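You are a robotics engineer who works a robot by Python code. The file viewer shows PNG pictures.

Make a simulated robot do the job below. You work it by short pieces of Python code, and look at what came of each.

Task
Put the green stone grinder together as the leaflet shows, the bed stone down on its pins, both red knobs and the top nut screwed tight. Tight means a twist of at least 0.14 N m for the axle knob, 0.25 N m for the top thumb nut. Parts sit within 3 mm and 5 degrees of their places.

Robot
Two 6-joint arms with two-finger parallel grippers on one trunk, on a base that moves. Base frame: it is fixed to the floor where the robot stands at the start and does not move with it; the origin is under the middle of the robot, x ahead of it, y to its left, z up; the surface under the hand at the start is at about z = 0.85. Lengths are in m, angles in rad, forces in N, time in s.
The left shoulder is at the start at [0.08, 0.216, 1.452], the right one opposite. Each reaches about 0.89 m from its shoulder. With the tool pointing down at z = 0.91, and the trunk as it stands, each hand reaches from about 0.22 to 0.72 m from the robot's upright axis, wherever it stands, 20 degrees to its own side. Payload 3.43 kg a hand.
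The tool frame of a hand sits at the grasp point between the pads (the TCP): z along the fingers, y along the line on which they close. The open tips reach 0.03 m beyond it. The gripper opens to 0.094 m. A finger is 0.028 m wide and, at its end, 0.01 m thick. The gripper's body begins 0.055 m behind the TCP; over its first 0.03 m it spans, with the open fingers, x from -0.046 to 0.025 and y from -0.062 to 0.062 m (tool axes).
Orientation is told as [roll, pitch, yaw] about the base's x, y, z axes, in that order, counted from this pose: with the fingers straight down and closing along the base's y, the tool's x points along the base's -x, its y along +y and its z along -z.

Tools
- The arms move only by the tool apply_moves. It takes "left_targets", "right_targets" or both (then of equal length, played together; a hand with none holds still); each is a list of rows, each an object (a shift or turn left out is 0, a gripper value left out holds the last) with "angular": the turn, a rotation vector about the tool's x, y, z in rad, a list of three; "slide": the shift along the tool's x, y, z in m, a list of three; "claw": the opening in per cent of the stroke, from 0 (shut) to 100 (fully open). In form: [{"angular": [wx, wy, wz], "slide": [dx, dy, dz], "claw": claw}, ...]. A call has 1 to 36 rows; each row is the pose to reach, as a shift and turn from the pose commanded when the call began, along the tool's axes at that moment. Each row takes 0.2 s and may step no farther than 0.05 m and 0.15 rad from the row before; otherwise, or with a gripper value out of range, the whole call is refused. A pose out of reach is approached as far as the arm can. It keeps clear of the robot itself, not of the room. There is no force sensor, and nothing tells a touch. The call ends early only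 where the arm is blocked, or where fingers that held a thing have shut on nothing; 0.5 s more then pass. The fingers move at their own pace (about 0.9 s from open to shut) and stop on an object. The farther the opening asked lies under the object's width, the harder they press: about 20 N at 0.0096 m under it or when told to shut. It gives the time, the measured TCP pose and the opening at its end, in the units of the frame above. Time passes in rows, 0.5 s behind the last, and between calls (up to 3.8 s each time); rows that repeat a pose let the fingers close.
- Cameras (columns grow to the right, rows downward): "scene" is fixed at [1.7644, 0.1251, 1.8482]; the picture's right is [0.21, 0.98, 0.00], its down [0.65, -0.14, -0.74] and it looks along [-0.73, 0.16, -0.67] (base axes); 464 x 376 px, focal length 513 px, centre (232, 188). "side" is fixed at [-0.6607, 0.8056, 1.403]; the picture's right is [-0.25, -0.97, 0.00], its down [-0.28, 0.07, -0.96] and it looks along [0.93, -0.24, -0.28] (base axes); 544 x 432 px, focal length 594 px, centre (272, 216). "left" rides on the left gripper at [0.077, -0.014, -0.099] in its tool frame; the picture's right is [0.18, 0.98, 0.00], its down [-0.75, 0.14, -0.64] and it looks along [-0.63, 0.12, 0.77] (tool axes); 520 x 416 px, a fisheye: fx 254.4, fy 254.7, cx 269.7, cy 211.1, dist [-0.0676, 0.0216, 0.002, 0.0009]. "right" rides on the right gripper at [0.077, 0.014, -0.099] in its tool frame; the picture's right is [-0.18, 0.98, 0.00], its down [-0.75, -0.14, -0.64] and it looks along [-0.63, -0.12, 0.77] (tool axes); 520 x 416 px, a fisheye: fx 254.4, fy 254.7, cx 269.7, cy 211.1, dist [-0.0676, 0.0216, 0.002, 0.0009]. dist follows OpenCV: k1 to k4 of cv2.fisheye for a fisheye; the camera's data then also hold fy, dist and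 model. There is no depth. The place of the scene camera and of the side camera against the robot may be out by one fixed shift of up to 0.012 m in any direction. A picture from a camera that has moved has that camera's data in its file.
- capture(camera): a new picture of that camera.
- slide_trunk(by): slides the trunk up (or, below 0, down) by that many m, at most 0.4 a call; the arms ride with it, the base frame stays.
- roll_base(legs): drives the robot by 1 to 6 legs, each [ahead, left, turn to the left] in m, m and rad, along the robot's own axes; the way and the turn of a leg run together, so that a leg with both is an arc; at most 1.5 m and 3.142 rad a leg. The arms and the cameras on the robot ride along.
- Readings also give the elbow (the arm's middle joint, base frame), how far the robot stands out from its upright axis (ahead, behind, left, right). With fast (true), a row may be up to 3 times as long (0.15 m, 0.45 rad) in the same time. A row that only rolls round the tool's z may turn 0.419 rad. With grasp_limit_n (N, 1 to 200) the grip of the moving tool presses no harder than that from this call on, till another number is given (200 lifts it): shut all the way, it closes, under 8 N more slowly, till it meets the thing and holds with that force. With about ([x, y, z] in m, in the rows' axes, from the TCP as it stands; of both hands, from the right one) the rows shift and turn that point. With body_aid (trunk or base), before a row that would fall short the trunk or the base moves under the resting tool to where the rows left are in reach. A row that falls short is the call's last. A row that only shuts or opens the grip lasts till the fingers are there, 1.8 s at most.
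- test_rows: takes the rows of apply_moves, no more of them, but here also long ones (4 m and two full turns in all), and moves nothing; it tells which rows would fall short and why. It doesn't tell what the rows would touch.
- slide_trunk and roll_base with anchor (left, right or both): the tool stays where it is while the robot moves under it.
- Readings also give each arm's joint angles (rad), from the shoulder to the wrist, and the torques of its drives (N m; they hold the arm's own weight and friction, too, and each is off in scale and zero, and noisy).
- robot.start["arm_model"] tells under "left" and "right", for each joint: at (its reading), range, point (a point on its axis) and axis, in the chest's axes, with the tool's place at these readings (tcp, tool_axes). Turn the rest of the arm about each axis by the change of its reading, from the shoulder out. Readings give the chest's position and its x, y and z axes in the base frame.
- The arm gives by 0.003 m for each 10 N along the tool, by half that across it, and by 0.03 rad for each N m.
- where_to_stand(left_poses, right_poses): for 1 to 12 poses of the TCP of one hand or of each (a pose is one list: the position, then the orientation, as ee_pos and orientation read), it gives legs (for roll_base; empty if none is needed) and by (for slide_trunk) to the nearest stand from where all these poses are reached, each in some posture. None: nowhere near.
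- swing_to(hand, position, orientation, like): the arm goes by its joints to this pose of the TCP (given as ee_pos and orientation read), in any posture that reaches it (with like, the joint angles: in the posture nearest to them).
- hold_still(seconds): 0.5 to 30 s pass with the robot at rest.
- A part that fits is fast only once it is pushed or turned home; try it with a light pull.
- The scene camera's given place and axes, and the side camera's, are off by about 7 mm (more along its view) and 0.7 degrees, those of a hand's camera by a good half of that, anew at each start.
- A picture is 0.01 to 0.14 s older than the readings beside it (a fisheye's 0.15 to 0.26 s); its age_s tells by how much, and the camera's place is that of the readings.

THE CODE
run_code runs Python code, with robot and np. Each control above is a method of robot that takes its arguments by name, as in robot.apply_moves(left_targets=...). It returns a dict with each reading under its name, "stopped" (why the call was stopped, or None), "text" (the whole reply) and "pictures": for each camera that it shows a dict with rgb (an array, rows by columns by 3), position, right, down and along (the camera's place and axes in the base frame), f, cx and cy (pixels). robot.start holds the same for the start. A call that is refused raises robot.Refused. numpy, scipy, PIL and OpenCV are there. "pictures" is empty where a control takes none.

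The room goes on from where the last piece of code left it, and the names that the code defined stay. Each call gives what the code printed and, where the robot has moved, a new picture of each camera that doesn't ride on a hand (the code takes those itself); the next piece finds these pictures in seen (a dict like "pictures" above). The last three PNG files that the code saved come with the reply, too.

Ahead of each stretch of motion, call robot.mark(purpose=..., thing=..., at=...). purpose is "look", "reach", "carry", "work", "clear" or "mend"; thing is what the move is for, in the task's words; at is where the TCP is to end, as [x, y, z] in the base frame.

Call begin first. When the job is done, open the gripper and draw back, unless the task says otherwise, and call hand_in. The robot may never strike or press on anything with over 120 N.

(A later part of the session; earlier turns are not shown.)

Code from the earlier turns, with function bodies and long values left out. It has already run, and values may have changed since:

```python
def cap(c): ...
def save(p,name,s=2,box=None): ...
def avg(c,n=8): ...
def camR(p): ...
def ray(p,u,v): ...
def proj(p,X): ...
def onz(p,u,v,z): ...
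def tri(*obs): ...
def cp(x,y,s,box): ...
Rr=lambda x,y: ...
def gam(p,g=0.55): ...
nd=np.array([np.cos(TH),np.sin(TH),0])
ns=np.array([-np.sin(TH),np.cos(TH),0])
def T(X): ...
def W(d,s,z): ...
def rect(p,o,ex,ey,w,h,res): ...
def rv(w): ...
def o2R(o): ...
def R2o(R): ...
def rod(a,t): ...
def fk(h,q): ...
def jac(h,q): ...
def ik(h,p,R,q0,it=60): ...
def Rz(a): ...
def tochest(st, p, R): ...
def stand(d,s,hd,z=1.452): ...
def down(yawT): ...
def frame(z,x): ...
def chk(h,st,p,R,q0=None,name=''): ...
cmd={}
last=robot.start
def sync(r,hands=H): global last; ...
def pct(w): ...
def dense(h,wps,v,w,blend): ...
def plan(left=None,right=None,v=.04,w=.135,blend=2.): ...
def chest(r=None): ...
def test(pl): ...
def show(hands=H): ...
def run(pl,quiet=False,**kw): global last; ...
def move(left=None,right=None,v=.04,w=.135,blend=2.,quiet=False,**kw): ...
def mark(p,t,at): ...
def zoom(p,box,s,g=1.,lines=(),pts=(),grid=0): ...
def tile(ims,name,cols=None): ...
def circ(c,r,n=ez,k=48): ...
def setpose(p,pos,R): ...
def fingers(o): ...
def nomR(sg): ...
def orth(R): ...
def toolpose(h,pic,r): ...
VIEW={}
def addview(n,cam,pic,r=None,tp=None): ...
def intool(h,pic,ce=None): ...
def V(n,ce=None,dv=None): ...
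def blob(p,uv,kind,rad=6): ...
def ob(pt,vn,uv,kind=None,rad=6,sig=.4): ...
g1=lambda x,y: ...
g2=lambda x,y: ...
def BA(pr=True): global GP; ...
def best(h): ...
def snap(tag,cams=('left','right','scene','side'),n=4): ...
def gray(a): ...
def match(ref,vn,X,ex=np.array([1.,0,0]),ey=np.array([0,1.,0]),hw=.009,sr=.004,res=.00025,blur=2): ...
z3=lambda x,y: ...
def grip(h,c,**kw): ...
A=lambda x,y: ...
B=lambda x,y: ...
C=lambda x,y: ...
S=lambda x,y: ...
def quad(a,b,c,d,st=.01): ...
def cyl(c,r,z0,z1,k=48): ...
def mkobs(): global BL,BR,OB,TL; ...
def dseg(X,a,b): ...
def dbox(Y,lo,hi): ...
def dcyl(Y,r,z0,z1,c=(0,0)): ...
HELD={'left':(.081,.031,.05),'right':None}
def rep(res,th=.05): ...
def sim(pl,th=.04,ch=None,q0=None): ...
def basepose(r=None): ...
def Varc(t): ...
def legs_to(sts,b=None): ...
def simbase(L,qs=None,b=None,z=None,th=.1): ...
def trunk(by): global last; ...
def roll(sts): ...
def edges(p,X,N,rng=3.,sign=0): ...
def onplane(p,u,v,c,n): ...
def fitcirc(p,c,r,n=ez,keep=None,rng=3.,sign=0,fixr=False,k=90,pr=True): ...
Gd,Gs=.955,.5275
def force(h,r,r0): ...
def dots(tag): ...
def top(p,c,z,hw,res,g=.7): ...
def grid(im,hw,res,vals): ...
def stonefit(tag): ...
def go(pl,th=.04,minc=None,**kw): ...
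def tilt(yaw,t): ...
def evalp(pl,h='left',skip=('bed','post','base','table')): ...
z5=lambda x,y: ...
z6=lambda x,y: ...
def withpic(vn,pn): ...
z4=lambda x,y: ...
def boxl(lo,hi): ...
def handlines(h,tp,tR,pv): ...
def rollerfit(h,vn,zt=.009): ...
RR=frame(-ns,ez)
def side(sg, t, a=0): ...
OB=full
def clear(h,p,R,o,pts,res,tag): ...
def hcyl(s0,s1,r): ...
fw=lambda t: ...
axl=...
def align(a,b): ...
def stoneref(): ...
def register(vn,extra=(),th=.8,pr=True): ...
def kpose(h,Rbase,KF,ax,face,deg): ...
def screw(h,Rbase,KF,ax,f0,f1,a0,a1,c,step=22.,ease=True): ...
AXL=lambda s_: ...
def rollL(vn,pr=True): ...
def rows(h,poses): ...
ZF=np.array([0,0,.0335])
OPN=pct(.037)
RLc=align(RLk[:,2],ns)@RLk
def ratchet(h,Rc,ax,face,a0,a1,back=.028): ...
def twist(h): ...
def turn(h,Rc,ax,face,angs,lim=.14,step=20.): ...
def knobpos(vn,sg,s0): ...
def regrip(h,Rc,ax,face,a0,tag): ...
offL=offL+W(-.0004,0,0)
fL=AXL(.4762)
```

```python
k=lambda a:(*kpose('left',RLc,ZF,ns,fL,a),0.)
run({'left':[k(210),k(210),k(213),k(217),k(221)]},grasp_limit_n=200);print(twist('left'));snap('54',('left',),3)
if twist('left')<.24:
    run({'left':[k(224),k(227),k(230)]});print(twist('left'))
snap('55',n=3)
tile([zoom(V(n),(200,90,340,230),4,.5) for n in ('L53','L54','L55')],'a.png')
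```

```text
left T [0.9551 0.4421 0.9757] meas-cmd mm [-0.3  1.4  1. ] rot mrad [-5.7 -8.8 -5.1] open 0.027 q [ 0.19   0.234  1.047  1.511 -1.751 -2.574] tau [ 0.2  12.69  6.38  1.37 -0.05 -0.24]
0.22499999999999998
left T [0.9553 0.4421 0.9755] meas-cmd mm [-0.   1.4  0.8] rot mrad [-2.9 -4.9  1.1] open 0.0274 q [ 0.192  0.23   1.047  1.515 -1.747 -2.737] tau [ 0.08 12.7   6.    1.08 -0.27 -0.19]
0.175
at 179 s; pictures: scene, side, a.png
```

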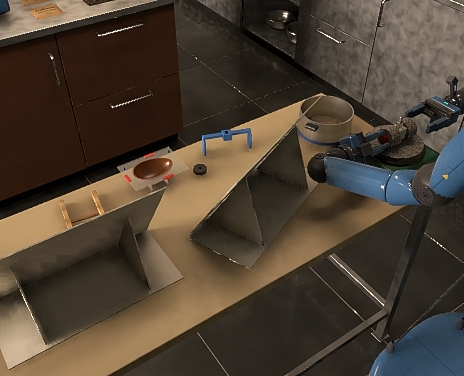

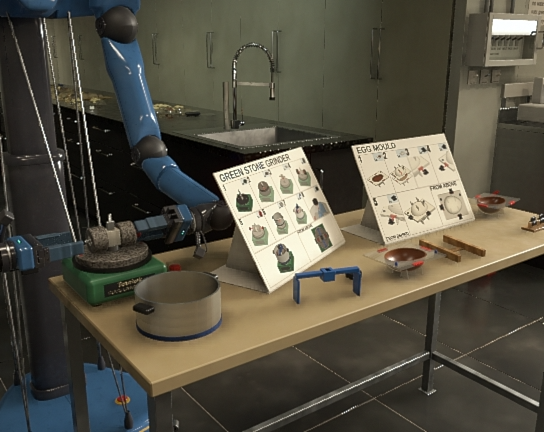

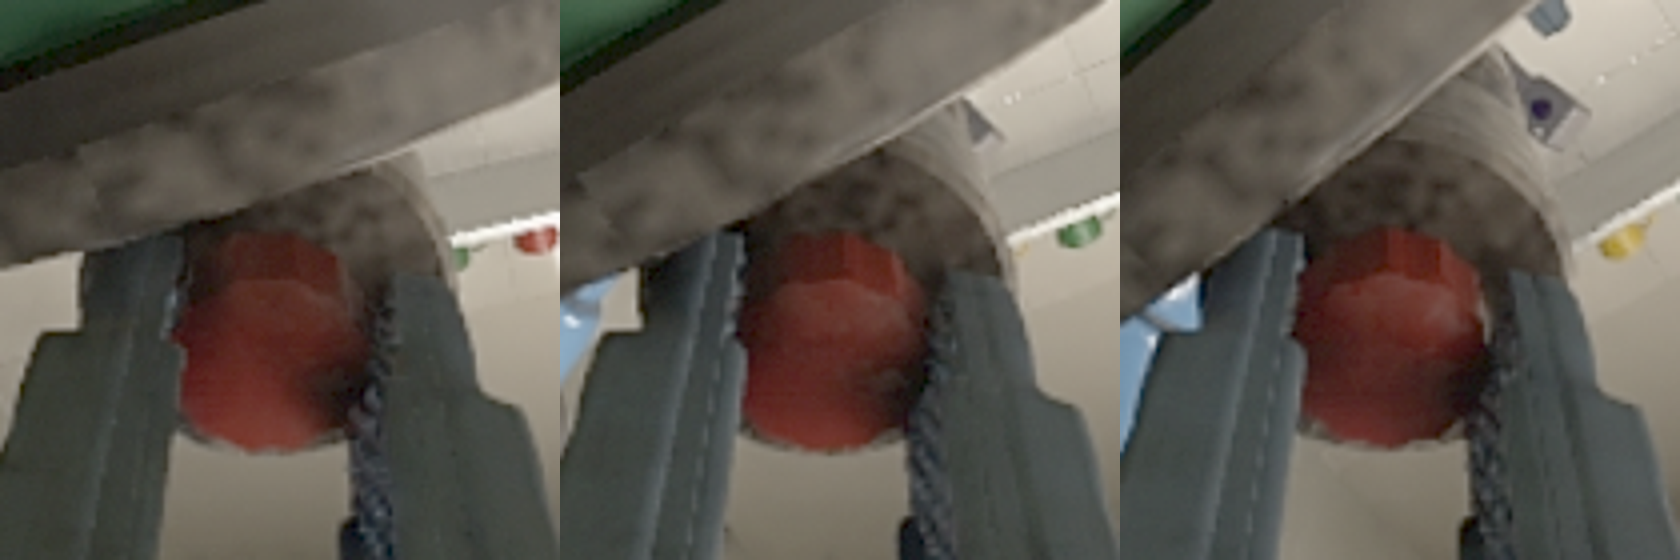

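```python
OB['knobL']=hcyl(Gs-.07,Gs-.052,.0142)
k1=W(.961,.367,.862);pv=V('L37');k1,_=fitcirc(pv,onz(pv,208.5,58.5,.8635),.014,rng=2,keep=lambda u,v:v<62)
mark('clear','red knob (near axle)',W(1.10,.13,.96))
kk=lambda b,a,c:(*kpose('left',RLc,ZF,ns,fL-b*ns+[0,0,.0006],a),c)
o_=pct(.033)
run({'left':[kk(0,230,o_),kk(.008,230,o_),kk(.022,227,o_),kk(.032,219,OPN)]+[kk(.032,a,OPN) for a in np.linspace(219,100,7)[1:]]+[kk(.032,90,OPN)]})
Rk1=down(115)
pl=plan(left=[(W(1.03,.30,.98),None),(W(1.09,.12,.96),down(180))],right=[(W(1.07,.63,1.0),side(-1,25,30),pct(.05)),(W(1.085,.45,.985),side(-1,65,30),pct(.04)),(k1+[0,0,.062],Rk1),(k1+[0,0,.058],Rk1,None,.003)],v=.04)
if go(pl,.035):
    mark('reach','red knob (beside the grinder)',k1+[0,0,.02]);run(pl);snap('56')
    kl=[circ([*k1[:2],z],.014) for z in (.8495,.8635)]
    zoom(V('R56'),(0,0,520,416),2,.7,kl).save('a.png');zoom(V('R56'),(230,100,310,190),9,.7,kl).save('b.png')
    tile([zoom(V('sc56'),(340,90,450,200),7,.7),zoom(V('sd56'),(70,195,200,290),7,.7)],'c.png')
```

```text
circle [0.7573 0.6983 0.8635] T [0.9625 0.3672 0.8635] r 0.0141 n 54 med res 0.27 mm
left T [0.9555 0.4113 0.9751] meas-cmd mm [ 0.1  2.5 -0.2] rot mrad [-5.8 -5.   1.1] open 0.0371 q [ 0.265  0.253  1.018  1.491 -1.815 -0.305] tau [-0.19 12.34  5.17  1.02 -0.34 -0.03]
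sim left 22 rows, end q [ 0.62 -0.03  1.98  0.   -1.95 -0.62] worst margin -0.18 row 10 err 0.0000 dq 0.10
sim right 22 rows, end q [-0.76  0.6   0.96 -0.   -1.56  1.89] worst margin 0.21 row 10 err 0.0000 dq 0.26
clearances: [(('left', 'finger', 'bed'), (0.014, 0)), (('right', 'finger', 'base'), (0.015, 13)), (('left', 'finger', 'base'), (0.018, 0)), (('right', 'finger', 'bed'), (0.02, 0)), (('right', 'body', 'knobL'), (0.021, 16)), (('right', 'finger', 'hub'), (0.023, 2)), (('left', 'finger', 'knobL'), (0.024, 0)), (('right', 'finger', 'knob1'), (0.027, 21)), (('right', 'body', 'rollerL'), (0.027, 14)), (('right', 'finger', 'rollerR'), (0.028, 0))]
left hand would fall short: row 5, 6, 7, 8, 9, 10, 11, 12, 13, 14, 15, 16, 17, 18, 19, 20, 21, 22 (row 5: joint 5 at its end (1 is at the shoulder); short by 0.028 m and 0.017 rad; another posture of the arm reaches the last pose; with body_aid the robot looks for a place from which the rows are in reach)
at 182 s; pictures: scene, side
```

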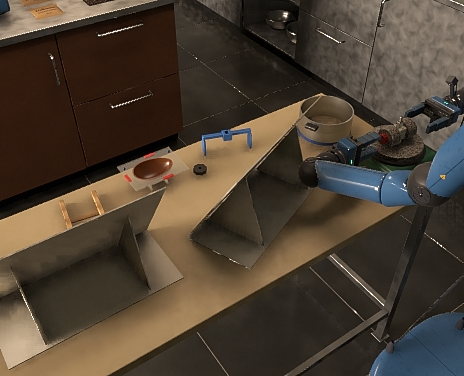

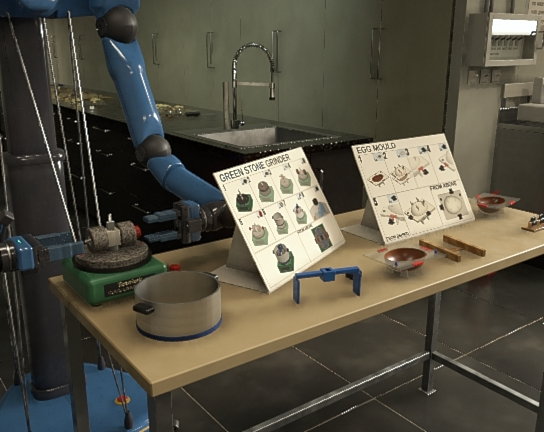

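```python
Rm=frame(W(-.3,.6,-.7),nd)
pl=plan(left=[(W(1.0,.31,.975),Rm),(W(1.07,.15,.97),tilt(180,18))],right=[(W(1.08,.635,1.005),side(-1,25,30),pct(.05)),(W(1.10,.45,.995),side(-1,65,30),pct(.04)),(k1+W(.02,0,.085),Rk1),(k1+[0,0,.062],Rk1,None,.02),(k1+[0,0,.058],Rk1,None,.002)],v=.04)
print(min(np.linalg.norm((a[0]-t*a[1][:,2])-(b[0]+b[1]@u)) for a,b in zip(pl['left'],pl['right']) for t in (-.03,.08,.2) for u in ([0,0,.03],[.086,0,-.11],[0,0,-.08])))
if go(pl,.035):
    mark('reach','red knob (beside the grinder)',k1+[0,0,.02]);run(pl);snap('56')
    kl=[circ([*k1[:2],z],.014) for z in (.8495,.8635)]
    zoom(V('R56'),(0,0,520,416),2,.7,kl).save('a.png');zoom(V('R56'),(230,100,310,190),9,.7,kl).save('b.png')
    tile([zoom(V('sc56'),(340,90,450,200),7,.7),zoom(V('sd56'),(70,195,200,290),7,.7)],'c.png')
```

```text
0.11546658995765113
sim left 24 rows, end q [ 0.63 -0.18  2.12  0.18 -1.69 -0.58] worst margin 0.19 row 0 err 0.0000 dq 0.09
sim right 24 rows, end q [-0.76  0.6   0.96 -0.   -1.56  1.89] worst margin 0.17 row 10 err 0.0000 dq 0.28
clearances: [(('left', 'finger', 'bed'), (0.011, 0)), (('left', 'finger', 'base'), (0.017, 1)), (('left', 'finger', 'knobL'), (0.02, 0)), (('right', 'finger', 'bed'), (0.02, 0)), (('right', 'finger', 'hub'), (0.024, 1)), (('right', 'finger', 'base'), (0.027, 14)), (('right', 'finger', 'knob1'), (0.027, 23)), (('right', 'finger', 'rollerR'), (0.028, 0)), (('left', 'finger', 'hub'), (0.033, 0))]
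every row is in reach
left T [1.069  0.1518 0.9693] meas-cmd mm [-1.   1.8 -0.7] rot mrad [-1.   0.8  0.4] open 0.0371 q [ 0.625 -0.183  2.128  0.183 -1.679 -0.574] tau [ 0.42  4.7   6.75  0.16  0.42 -0.05]
right T [0.9633 0.3671 0.9214] meas-cmd mm [ 0.9 -0.1 -0.1] rot mrad [-1.  -2.7 -3.6] open 0.0399 q [-0.761  0.593  0.967  0.002 -1.56   1.892] tau [-0.64 18.93  5.66 -0.02  0.26  0.29]
at 187 s; pictures: scene, side, a.png, b.png, c.png
```

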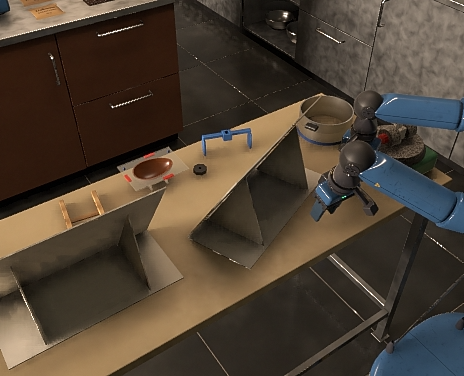

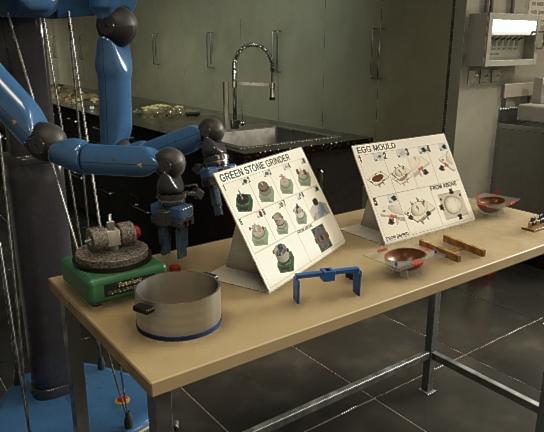

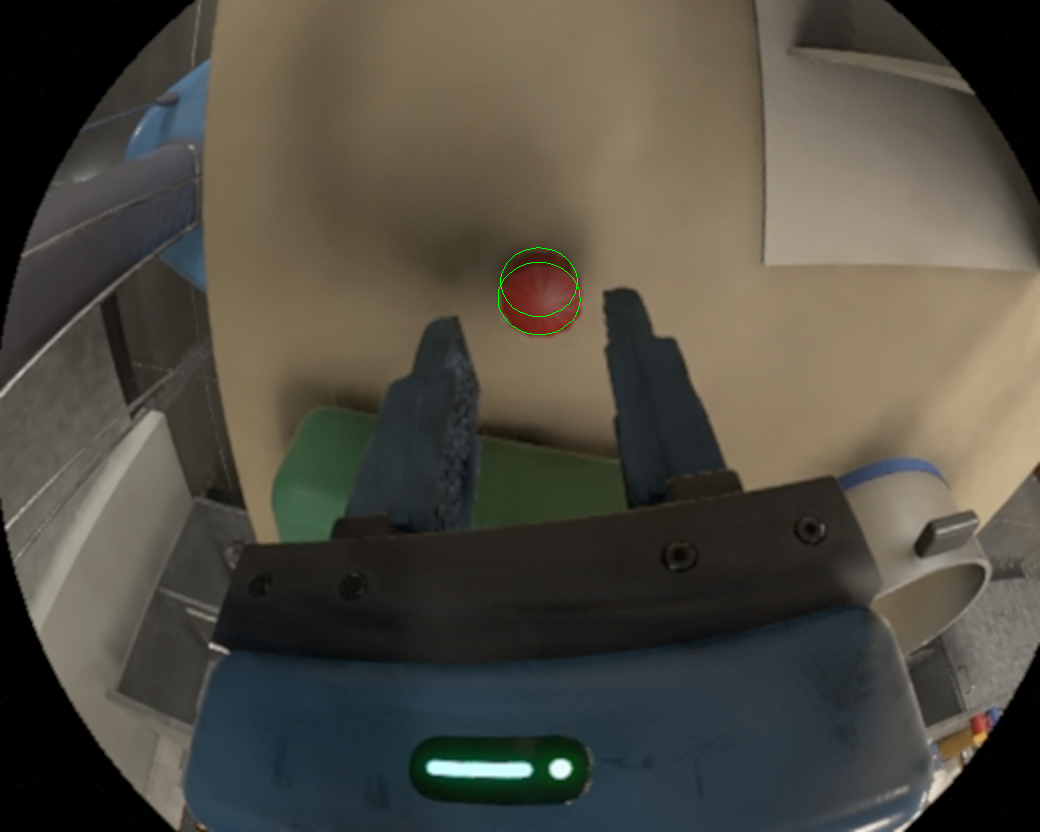

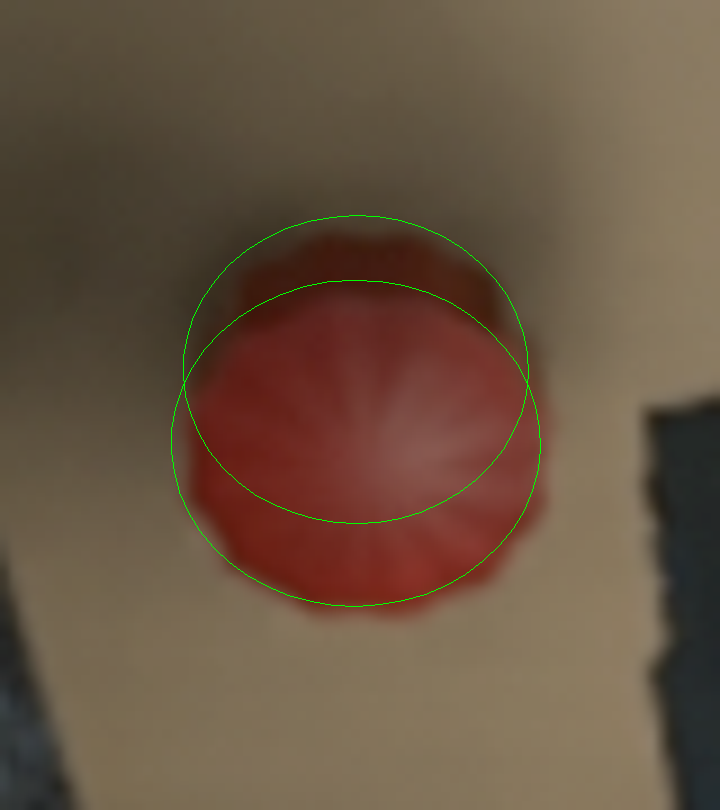

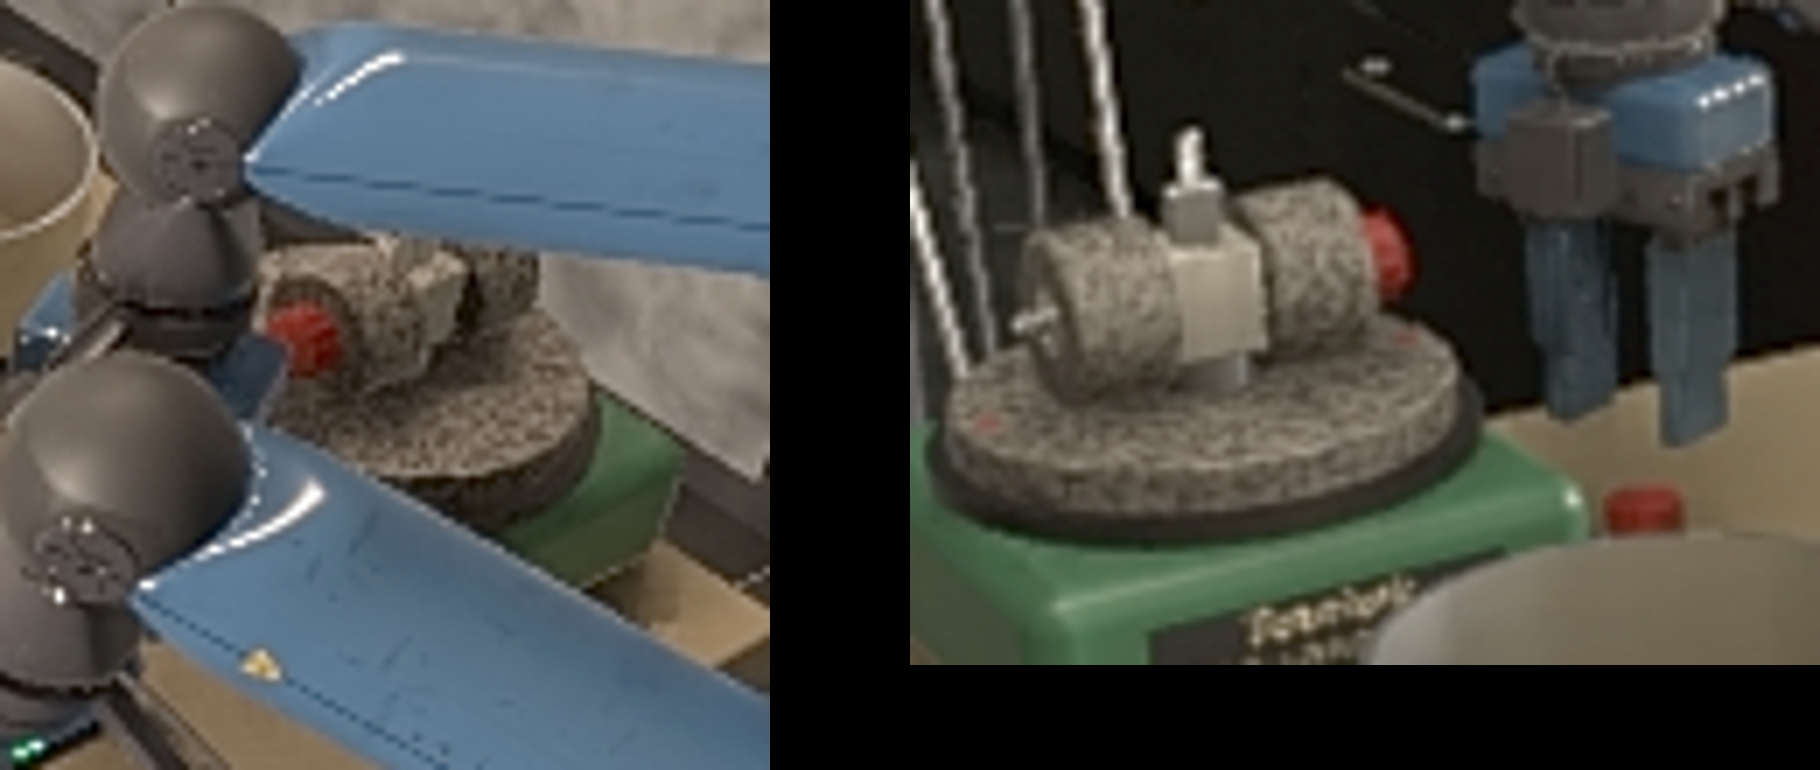

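```python
snap('56',('right',));tp,tR=best('right');pv=V('R56')
ka,_=fitcirc(pv,onz(pv,271,151,.8635),.0139,rng=2,keep=lambda u,v:v>148,fixr=True);kb,_=fitcirc(pv,np.r_[ka[:2],.8495],.0139,rng=2,keep=lambda u,v:v<138,fixr=True)
kc=(ka+kb)/2;pk=np.r_[kc[:2],.8825]+cmd['right'][0]-tp
del OB['knob1']
move(right=[(pk+[0,0,.025],None,None,.012),(pk+[0,0,.004],None,None,.012),(pk,None,None,.003)]);grip('right',0);snap('57',('right',))
zt=best('right')[0][2]-.8495;print(zt);pt=intool('right',VIEW['R57']['pic'])
ka,ra=fitcirc(pt,[0,0,zt-.014],.0139,rng=3,keep=lambda u,v:v>185,fixr=True);kb,rb=fitcirc(pt,[0,0,zt],.0139,rng=3,keep=lambda u,v:v<160,fixr=True)
zoom(pt,(215,125,325,225),7,.6,[circ(ka,.014),circ(kb,.014)]).save('a.png')
```

```text
circle [0.756  0.6984 0.8635] T [0.9613 0.3677 0.8635] r 0.0139 n 51 med res 0.23 mm
  circle [0.7559 0.699  0.8495] T [0.9615 0.3683 0.8495] r 0.0139 n 36 med res 0.27 mm
right T [0.9618 0.3678 0.8823] meas-cmd mm [ 0.2  0.4 -0.2] rot mrad [-1.  -2.7 -3.6] open 0.0399 q [-0.759  0.63   0.78   0.002 -1.41   1.892] tau [-0.5  18.77  5.11 -0.07  0.24  0.27]
right T [0.9616 0.3679 0.8819] meas-cmd mm [ 0.   0.4 -0.6] rot mrad [-1.  -2.7 -3.6] open 0.0272 q [-0.759  0.63   0.777  0.002 -1.408  1.892] tau [-0.95 19.55  5.05 -0.02  0.21  0.27]
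0.03204342368791291
  circle [0.0002 0.0001 0.018 ] T [0.0002 0.     0.018 ] r 0.0139 n 43 med res 0.24 mm
  circle [-0.0002 -0.0003  0.032 ] T [-0.0003 -0.0002  0.032 ] r 0.0139 n 30 med res 0.17 mm
at 189 s; pictures: scene, side, a.png
```

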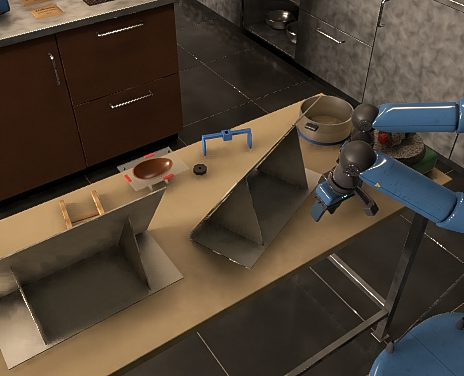

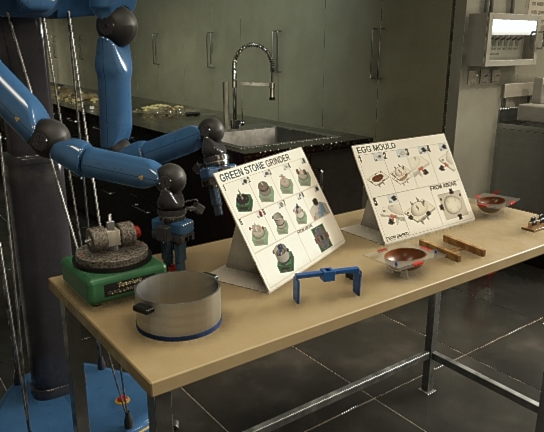

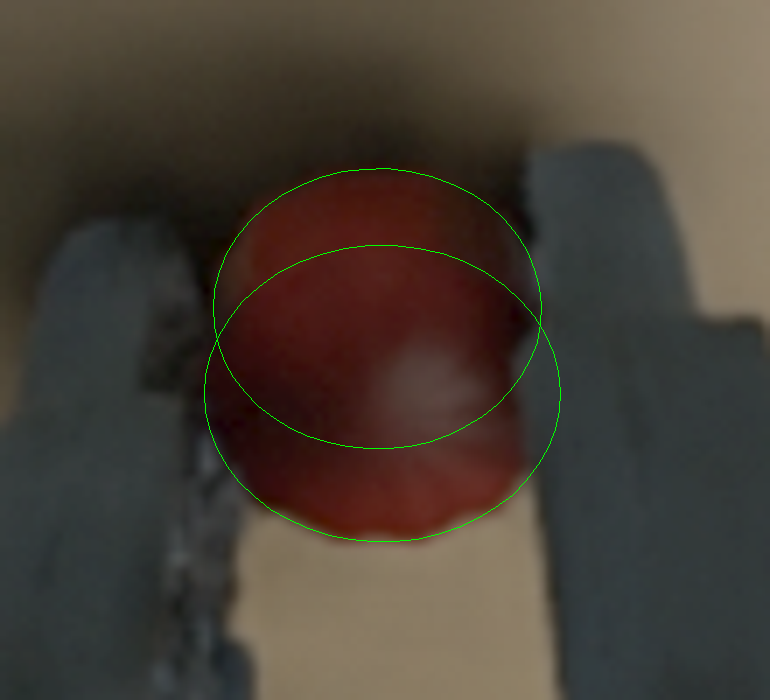

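```python
HELD['right']=(.014,.018,.032);p,R=cmd['right']
pl=plan(right=[(p+[0,0,.03],None,None,.025),(k1+W(.02,0,.085),Rk1),(W(1.10,.45,.995),side(-1,65,30)),(W(1.07,.64,1.0),side(-1,25,30)),(W(.957,.652,.976),RR),(W(.955,.642,.9745),RR,None,.012),(W(.955,.640,.9745),RR,None,.0012)],v=.04)
if go(pl,.03):
    mark('carry','red knob (far axle)',W(.955,.614,.9742));run(pl);snap('58',n=6)
    tpR,tRR=register('R58');print('knob face',T(tpR+tRR@[0,0,.032]))
    cf,rf=fitcirc(V('R58'),W(.955,Gs+.051,.9737),.011,ns,rng=2.5,sign=-1,keep=lambda u,v:v<148)
    c58,r58=fitcirc(V('R58'),W(.955,Gs+.0505,.9737),.0263,ns,rng=2.5,keep=lambda u,v:v<135,sign=1,k=160,fixr=True)
    kl=[circ(tpR+tRR@[0,0,.032-x],.014,ns) for x in (0,.014)]
    zoom(V('R58'),(200,80,340,220),6,.7,axl+kl).save('a.png')
    tile([zoom(V('sc58'),(385,100,445,150),13,.7,axl+kl),zoom(V('sd58'),(60,220,115,260),16,.7,axl+kl)],'c.png')
```

```text
sim right 25 rows, end q [ 0.23  0.26  1.    1.5  -1.8   1.25] worst margin 0.17 row 10 err 0.0000 dq 0.28
clearances: [(('right', 'held', 'table'), (0.007, 0)), (('right', 'finger', 'table'), (0.009, 0)), (('right', 'finger', 'bed'), (0.017, 24)), (('right', 'held', 'bed'), (0.017, 24)), (('right', 'held', 'hub'), (0.019, 24)), (('right', 'finger', 'hub'), (0.025, 24)), (('right', 'body', 'base'), (0.026, 0)), (('right', 'held', 'base'), (0.026, 7)), (('right', 'finger', 'base'), (0.027, 7))]
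every row is in reach
right T [0.9563 0.6411 0.9744] meas-cmd mm [ 1.3  1.1 -0.1] rot mrad [-3.   3.7 -1.1] open 0.0272 q [ 0.236  0.26   0.998  1.499 -1.801  1.248] tau [-0.86 12.52  4.64  1.07 -0.09  0.35]
R58 11 pts, d [ 0.66  0.27 -0.01] [ 0.28  0.08 -0.77] res 0.06 TCP [0.9561 0.6414 0.9741]
knob face [0.9561 0.6094 0.9742]
  circle [0.6719 0.8918 0.9739] T [0.955  0.5785 0.9739] r 0.0112 n 46 med res 0.07 mm
  circle [0.6721 0.8913 0.9742] T [0.955  0.578  0.9742] r 0.0263 n 62 med res 0.11 mm
at 194 s; pictures: scene, side, a.png, c.png
```

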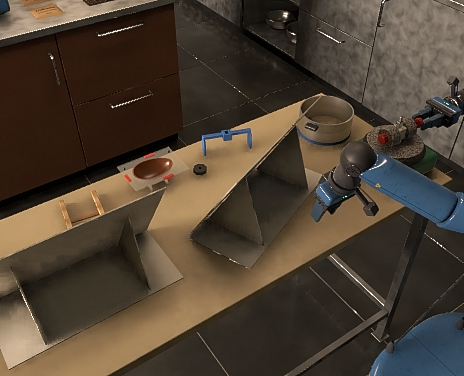

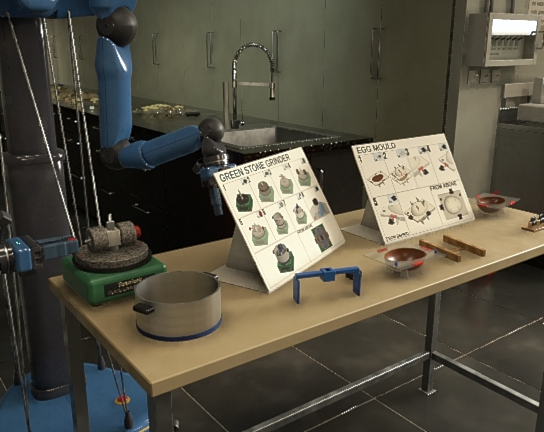

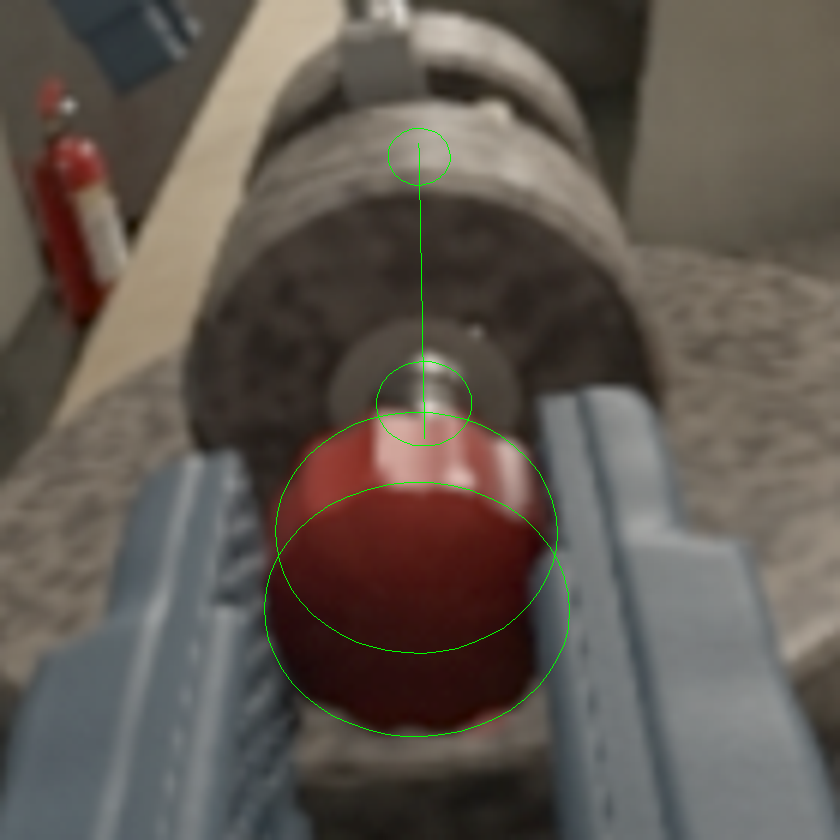

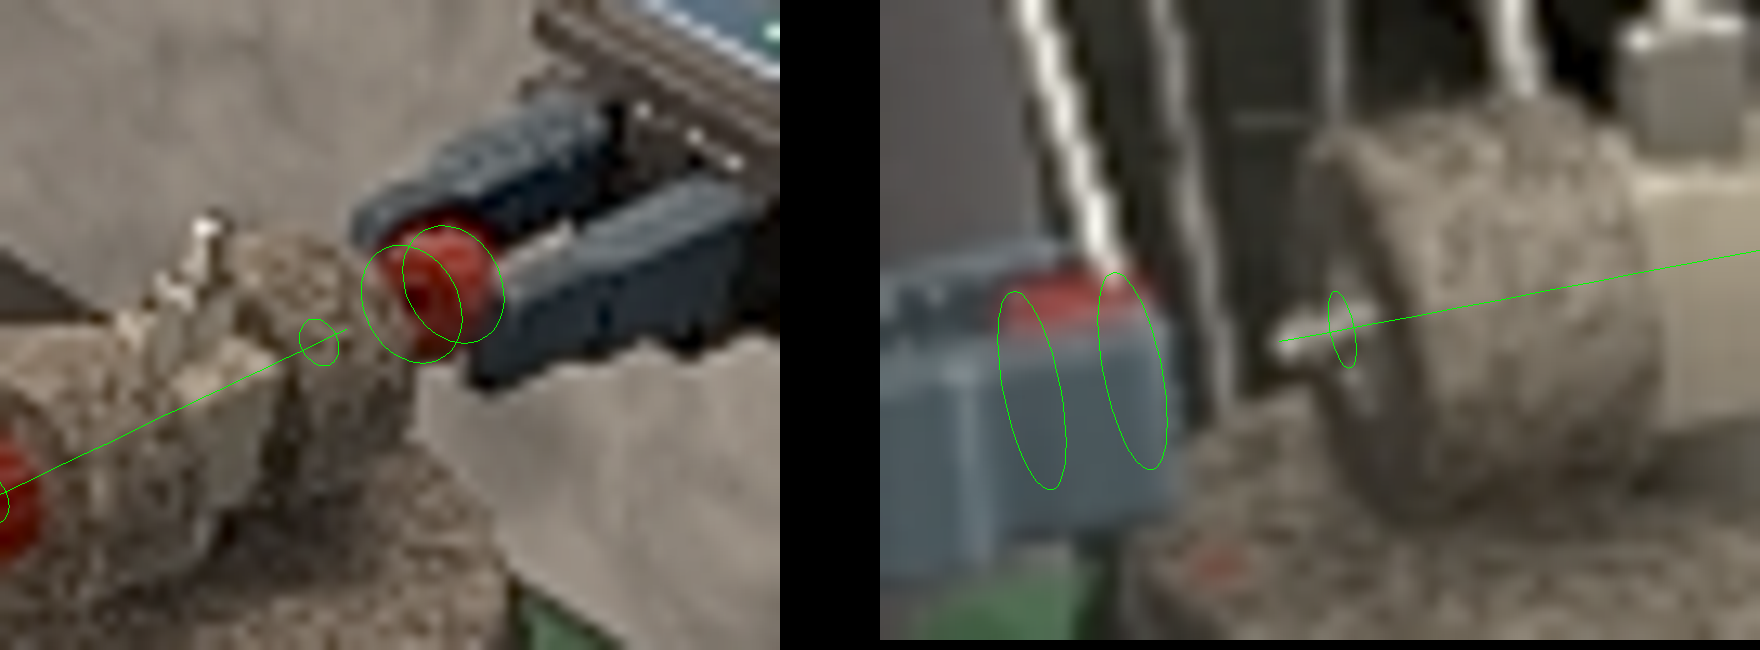

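```python
p,R=cmd['right'];offR=p-tpR;KF1=np.array([0,0,.032]);AXR=lambda s_:W(.955,s_,.9743)+offR;r0=rfree=last
mark('work','red knob (far axle)',W(.955,.611,.9743))
kr=lambda s_,a,c=0.:(*kpose('right',RR,KF1,-ns,AXR(s_),a),c)
pl={'right':[kr(.606,-8)]+[kr(.606,a) for a in (-30,-52,-74)]+[kr(.602,-82),kr(.597,-88),kr(.592,-90),kr(.588,-90),kr(.585,-90),kr(.5825,-90),kr(.5808,-90)]}
if go(pl,.01):
    run(pl);print('F',force('right',last,r0));snap('59',n=3)
    tile([zoom(V('R59'),(200,80,340,220),5,.7),zoom(V('sd59'),(60,220,115,260),16,.7,axl)],'a.png')
```

```text
sim right 11 rows, end q [ 0.17  0.25  1.02  1.52 -1.74 -0.3 ] worst margin 0.22 row 0 err 0.0000 dq 0.38
clearances: [(('right', 'held', 'hub'), (-0.006, 8)), (('right', 'finger', 'bed'), (0.001, 10)), (('right', 'finger', 'rollerR'), (0.003, 10))]
every row is in reach
right T [0.9545 0.6151 0.9741] meas-cmd mm [ 0.6  3.7 -0.6] rot mrad [-5.2  1.   2.1] open 0.0272 q [ 0.173  0.244  1.023  1.518 -1.744 -0.311] tau [-3.98 12.65  4.54  1.19  0.17  0.27]
F [ 1.3941  8.0821 -0.1512]
at 197 s; pictures: scene, side, a.png
```

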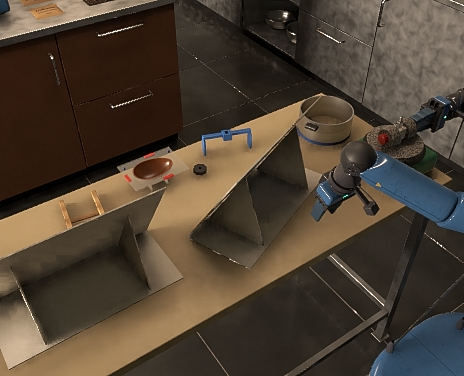

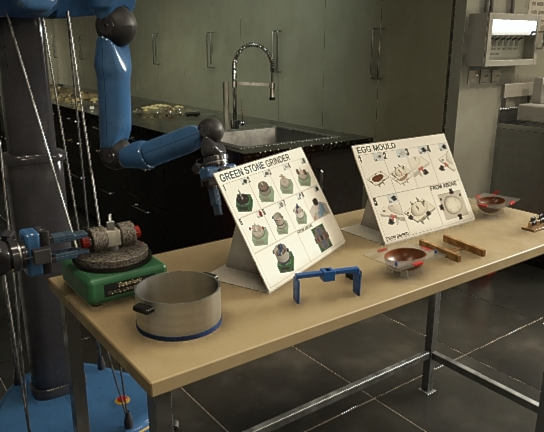

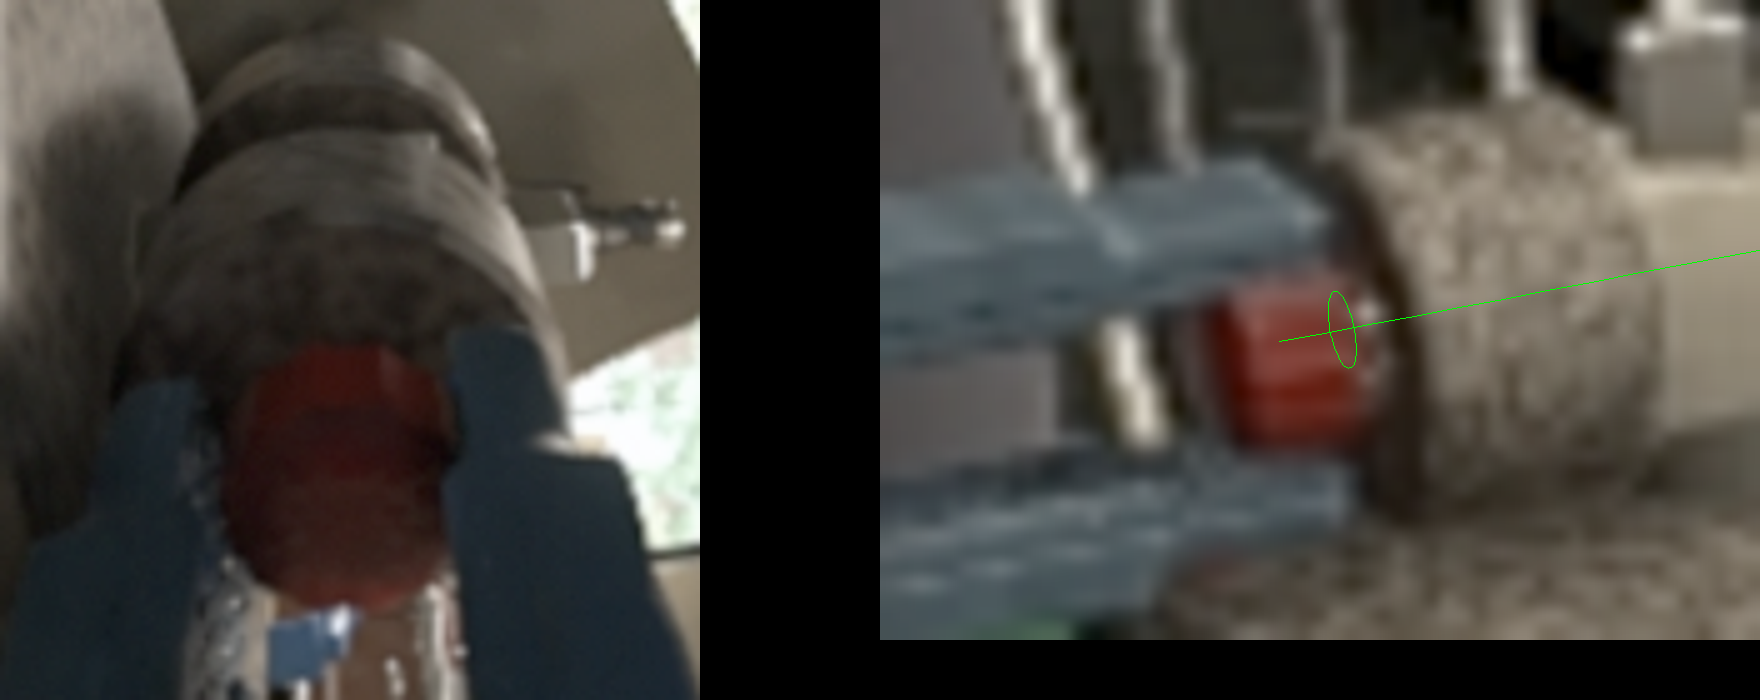

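```python
def twist(h): return {'left':-1,'right':1}[h]*(last[h+'_joint torques'][6]-{'left':-.015,'right':.295}[h])
pl={'right':[kr(.5822,-98)]+[kr(.5822,a) for a in np.linspace(-98,-230,7)[1:]]+[kr(.5818,-236),kr(.5816,-230)]+[kr(.5816,a) for a in np.linspace(-230,37,15)[1:]]+[kr(.5816,45)]}
if go(pl,.02):
    run(pl);print('F',force('right',last,r0),twist('right'));snap('60',('right',),3)
    run({'right':[kr(.5848,45)]});print('pull F',force('right',last,r0));snap('61',('right',),3)
    tile([zoom(V(n),(200,80,340,220),5,.7) for n in ('R60','R61')],'a.png')
```

```text
sim right 24 rows, end q [ 0.16  0.25  1.02  1.52 -1.73  2.05] worst margin 0.15 row 7 err 0.0000 dq 0.38
clearances: [(('right', 'held', 'hub'), (-0.005, 23)), (('right', 'finger', 'bed'), (0.002, 17)), (('right', 'finger', 'rollerR'), (0.004, 23)), (('right', 'finger', 'base'), (0.012, 14)), (('right', 'finger', 'hub'), (0.014, 20)), (('right', 'held', 'rollerR'), (0.014, 23)), (('right', 'held', 'bed'), (0.017, 23))]
every row is in reach
right T [0.955  0.6137 0.974 ] meas-cmd mm [ 1.2  1.5 -0.7] rot mrad [-4.4  0.6 -5.1] open 0.0272 q [ 0.171  0.243  1.025  1.524 -1.738  2.047] tau [-1.14 13.24  4.58  1.1  -0.03  0.33]
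F [ 0.5592  0.8217 -0.1714] 0.03500000000000003
right T [0.9551 0.6138 0.974 ] meas-cmd mm [ 1.2 -1.6 -0.7] rot mrad [-4.4  1.6 -3.1] open 0.0272 q [ 0.175  0.243  1.023  1.522 -1.742  2.046] tau [ 1.37 13.54  3.83  0.93 -0.18  0.26]
pull F [-0.3376 -5.6258  0.703 ]
at 203 s; pictures: scene, side, a.png
```

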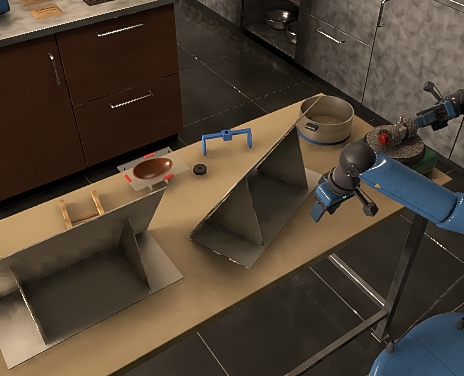

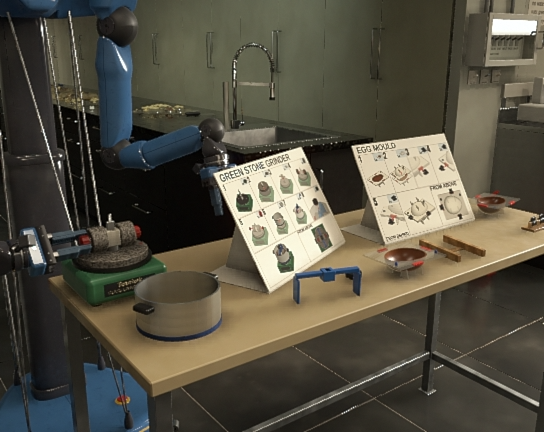

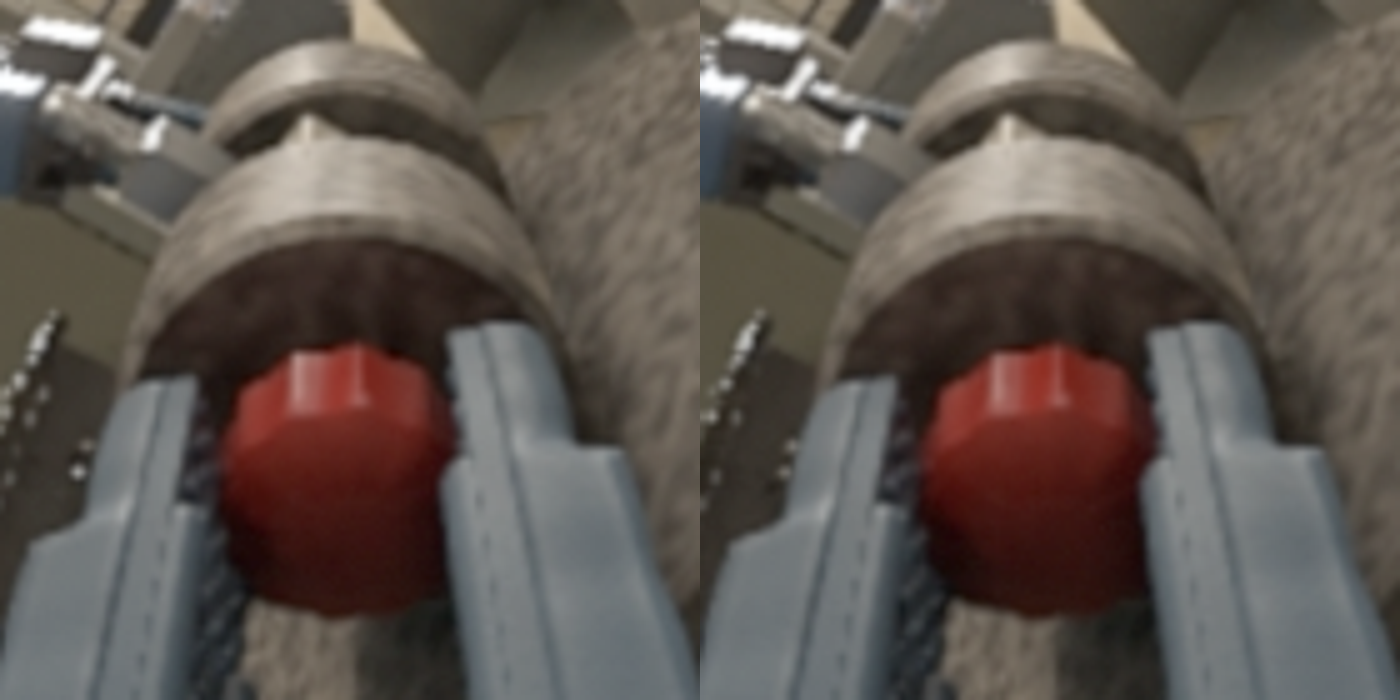

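```python
OPN=pct(.034)
def fR(s_): return AXR(s_)-.0015*ns     # ZF is 1.5 mm beyond KF1
def regrip(h,Rc,ax,face,a0,a1):
    run({h:[(*kpose(h,Rc,ZF,ax,face,a0),OPN)]*2+ratchet(h,Rc,ax,face,a0,a1)+[(*kpose(h,Rc,ZF,ax,face,a1),0.)]},True)
for i,s_ in enumerate((.5813,.5806)):
    regrip('right',RR,-ns,fR(s_),45,-225);print(last['right_opening'],force('right',last,rfree))
    aR=turn('right',RR,-ns,fR(s_),[-225,45],step=21)
    snap(f'6{2+i}',('right',),3)
    if twist('right')>.12:break
tile([zoom(V(n),(200,80,340,220),5,.7) for n in ('R62','R63')],'a.png');knobpos('R60',1,.582);knobpos('R63',1,.5805)
```

```text
0.0272 [-0.0214 -0.0898 -0.5761]
right at 45 twist 0.03 open 0.0272 F [ 0.5644 -1.2883 -2.5071] lag mrad -1.4
0.0273 [0.0299 0.8573 0.6968]
right at 45 twist -0.01 open 0.0274 F [-1.2271 -3.1688 -0.2471] lag mrad -2.4
R60 knob face [0.9552 0.5814 0.974 ] TCP [0.9549 0.6129 0.974 ]
R63 knob face [0.9552 0.5793 0.974 ] TCP [0.9546 0.611  0.9742]
at 219 s; pictures: scene, side, a.png
```

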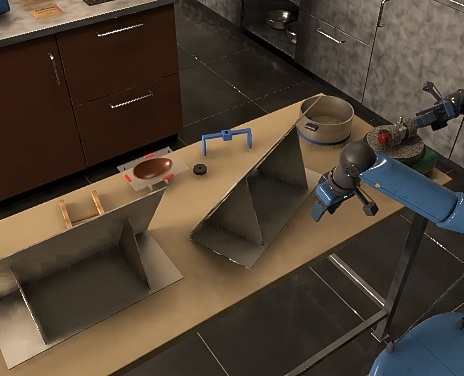

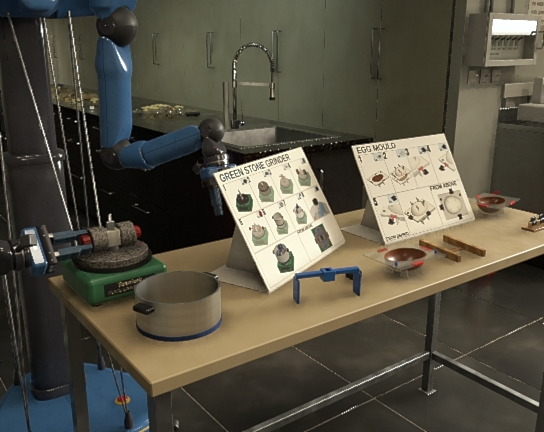

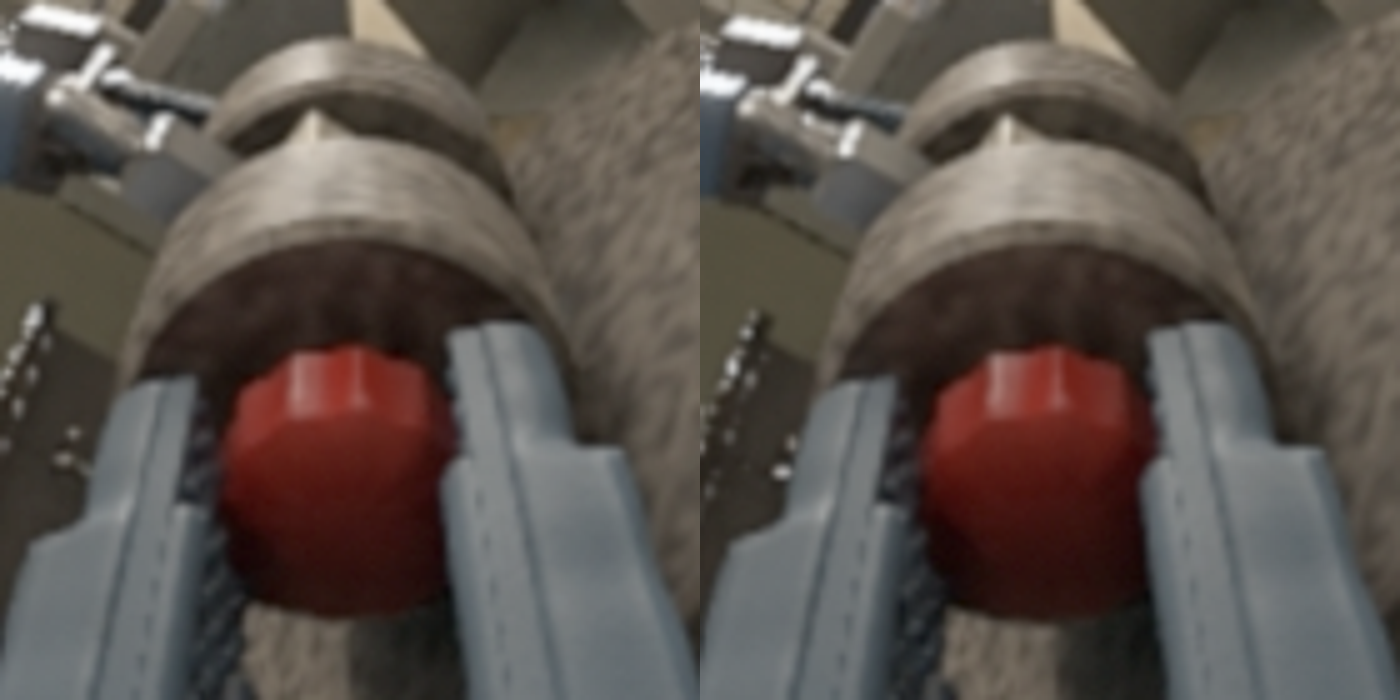

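```python
f=fR(.5795)
regrip('right',RR,-ns,f,45,-225);print(last['right_opening'],force('right',last,rfree))
aR=turn('right',RR,-ns,f,[-225,-15,25,45,65,85],lim=.11,step=21);snap('64',('right',),3)
zoom(V('R64'),(200,80,340,220),5,.7).save('a.png')
```

```text
0.0274 [-0.1235  0.5454 -0.9995]
right at -15 twist -0.04 open 0.0272 F [-0.1321 -1.1435 -2.675 ] lag mrad -3.0
right at 25 twist 0.12 open 0.0272 F [ 0.8332 -1.7813 -1.1789] lag mrad 5.5
at 227 s; pictures: scene, side, a.png
```

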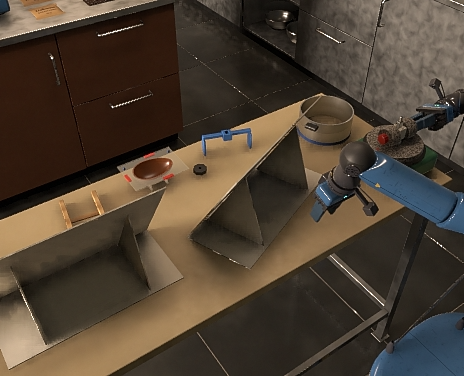

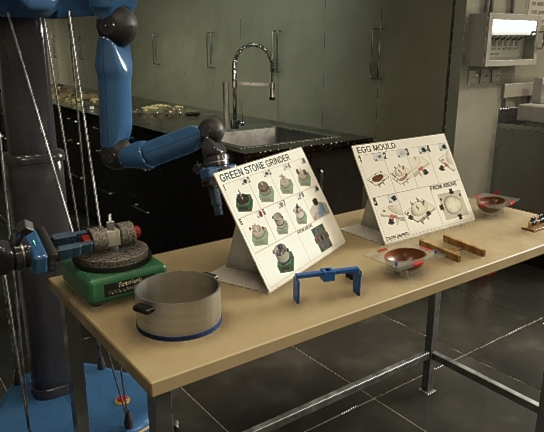

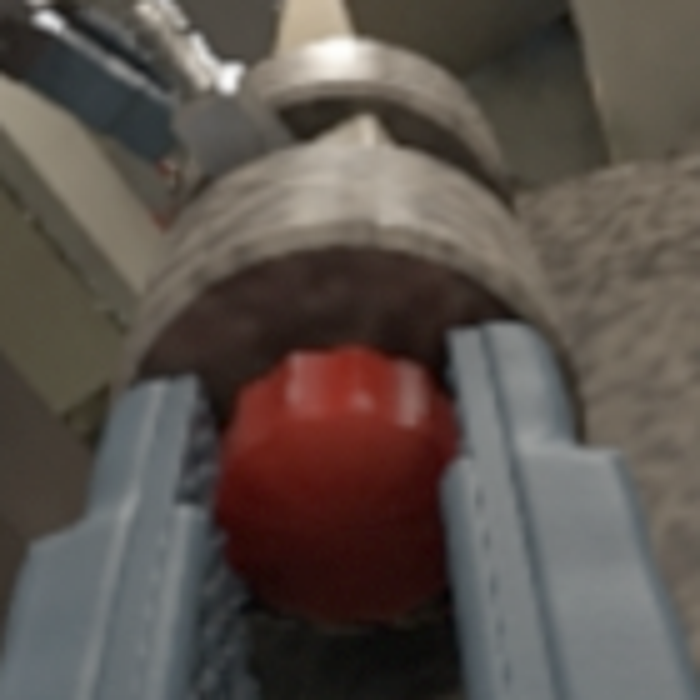

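```python
aR=turn('right',RR,-ns,f,[25,37,49],lim=.26,step=5);snap('65',('right',),3);show(['right'])
tile([zoom(V(n),(200,80,340,220),5,.7) for n in ('R64','R65')],'a.png')
```

```text
right at 37 twist 0.29 open 0.0277 F [ 0.5035 -2.1664  0.6298] lag mrad 1.0
right T [0.955  0.6101 0.9744] meas-cmd mm [ 1.1  0.  -0.3] rot mrad [-1.3  1.   4.3] open 0.0277 q [ 0.164  0.244  1.025  1.52  -1.737  1.909] tau [ 0.1  12.73  4.33  1.03  0.05  0.59]
at 228 s; pictures: scene, side, a.png
```

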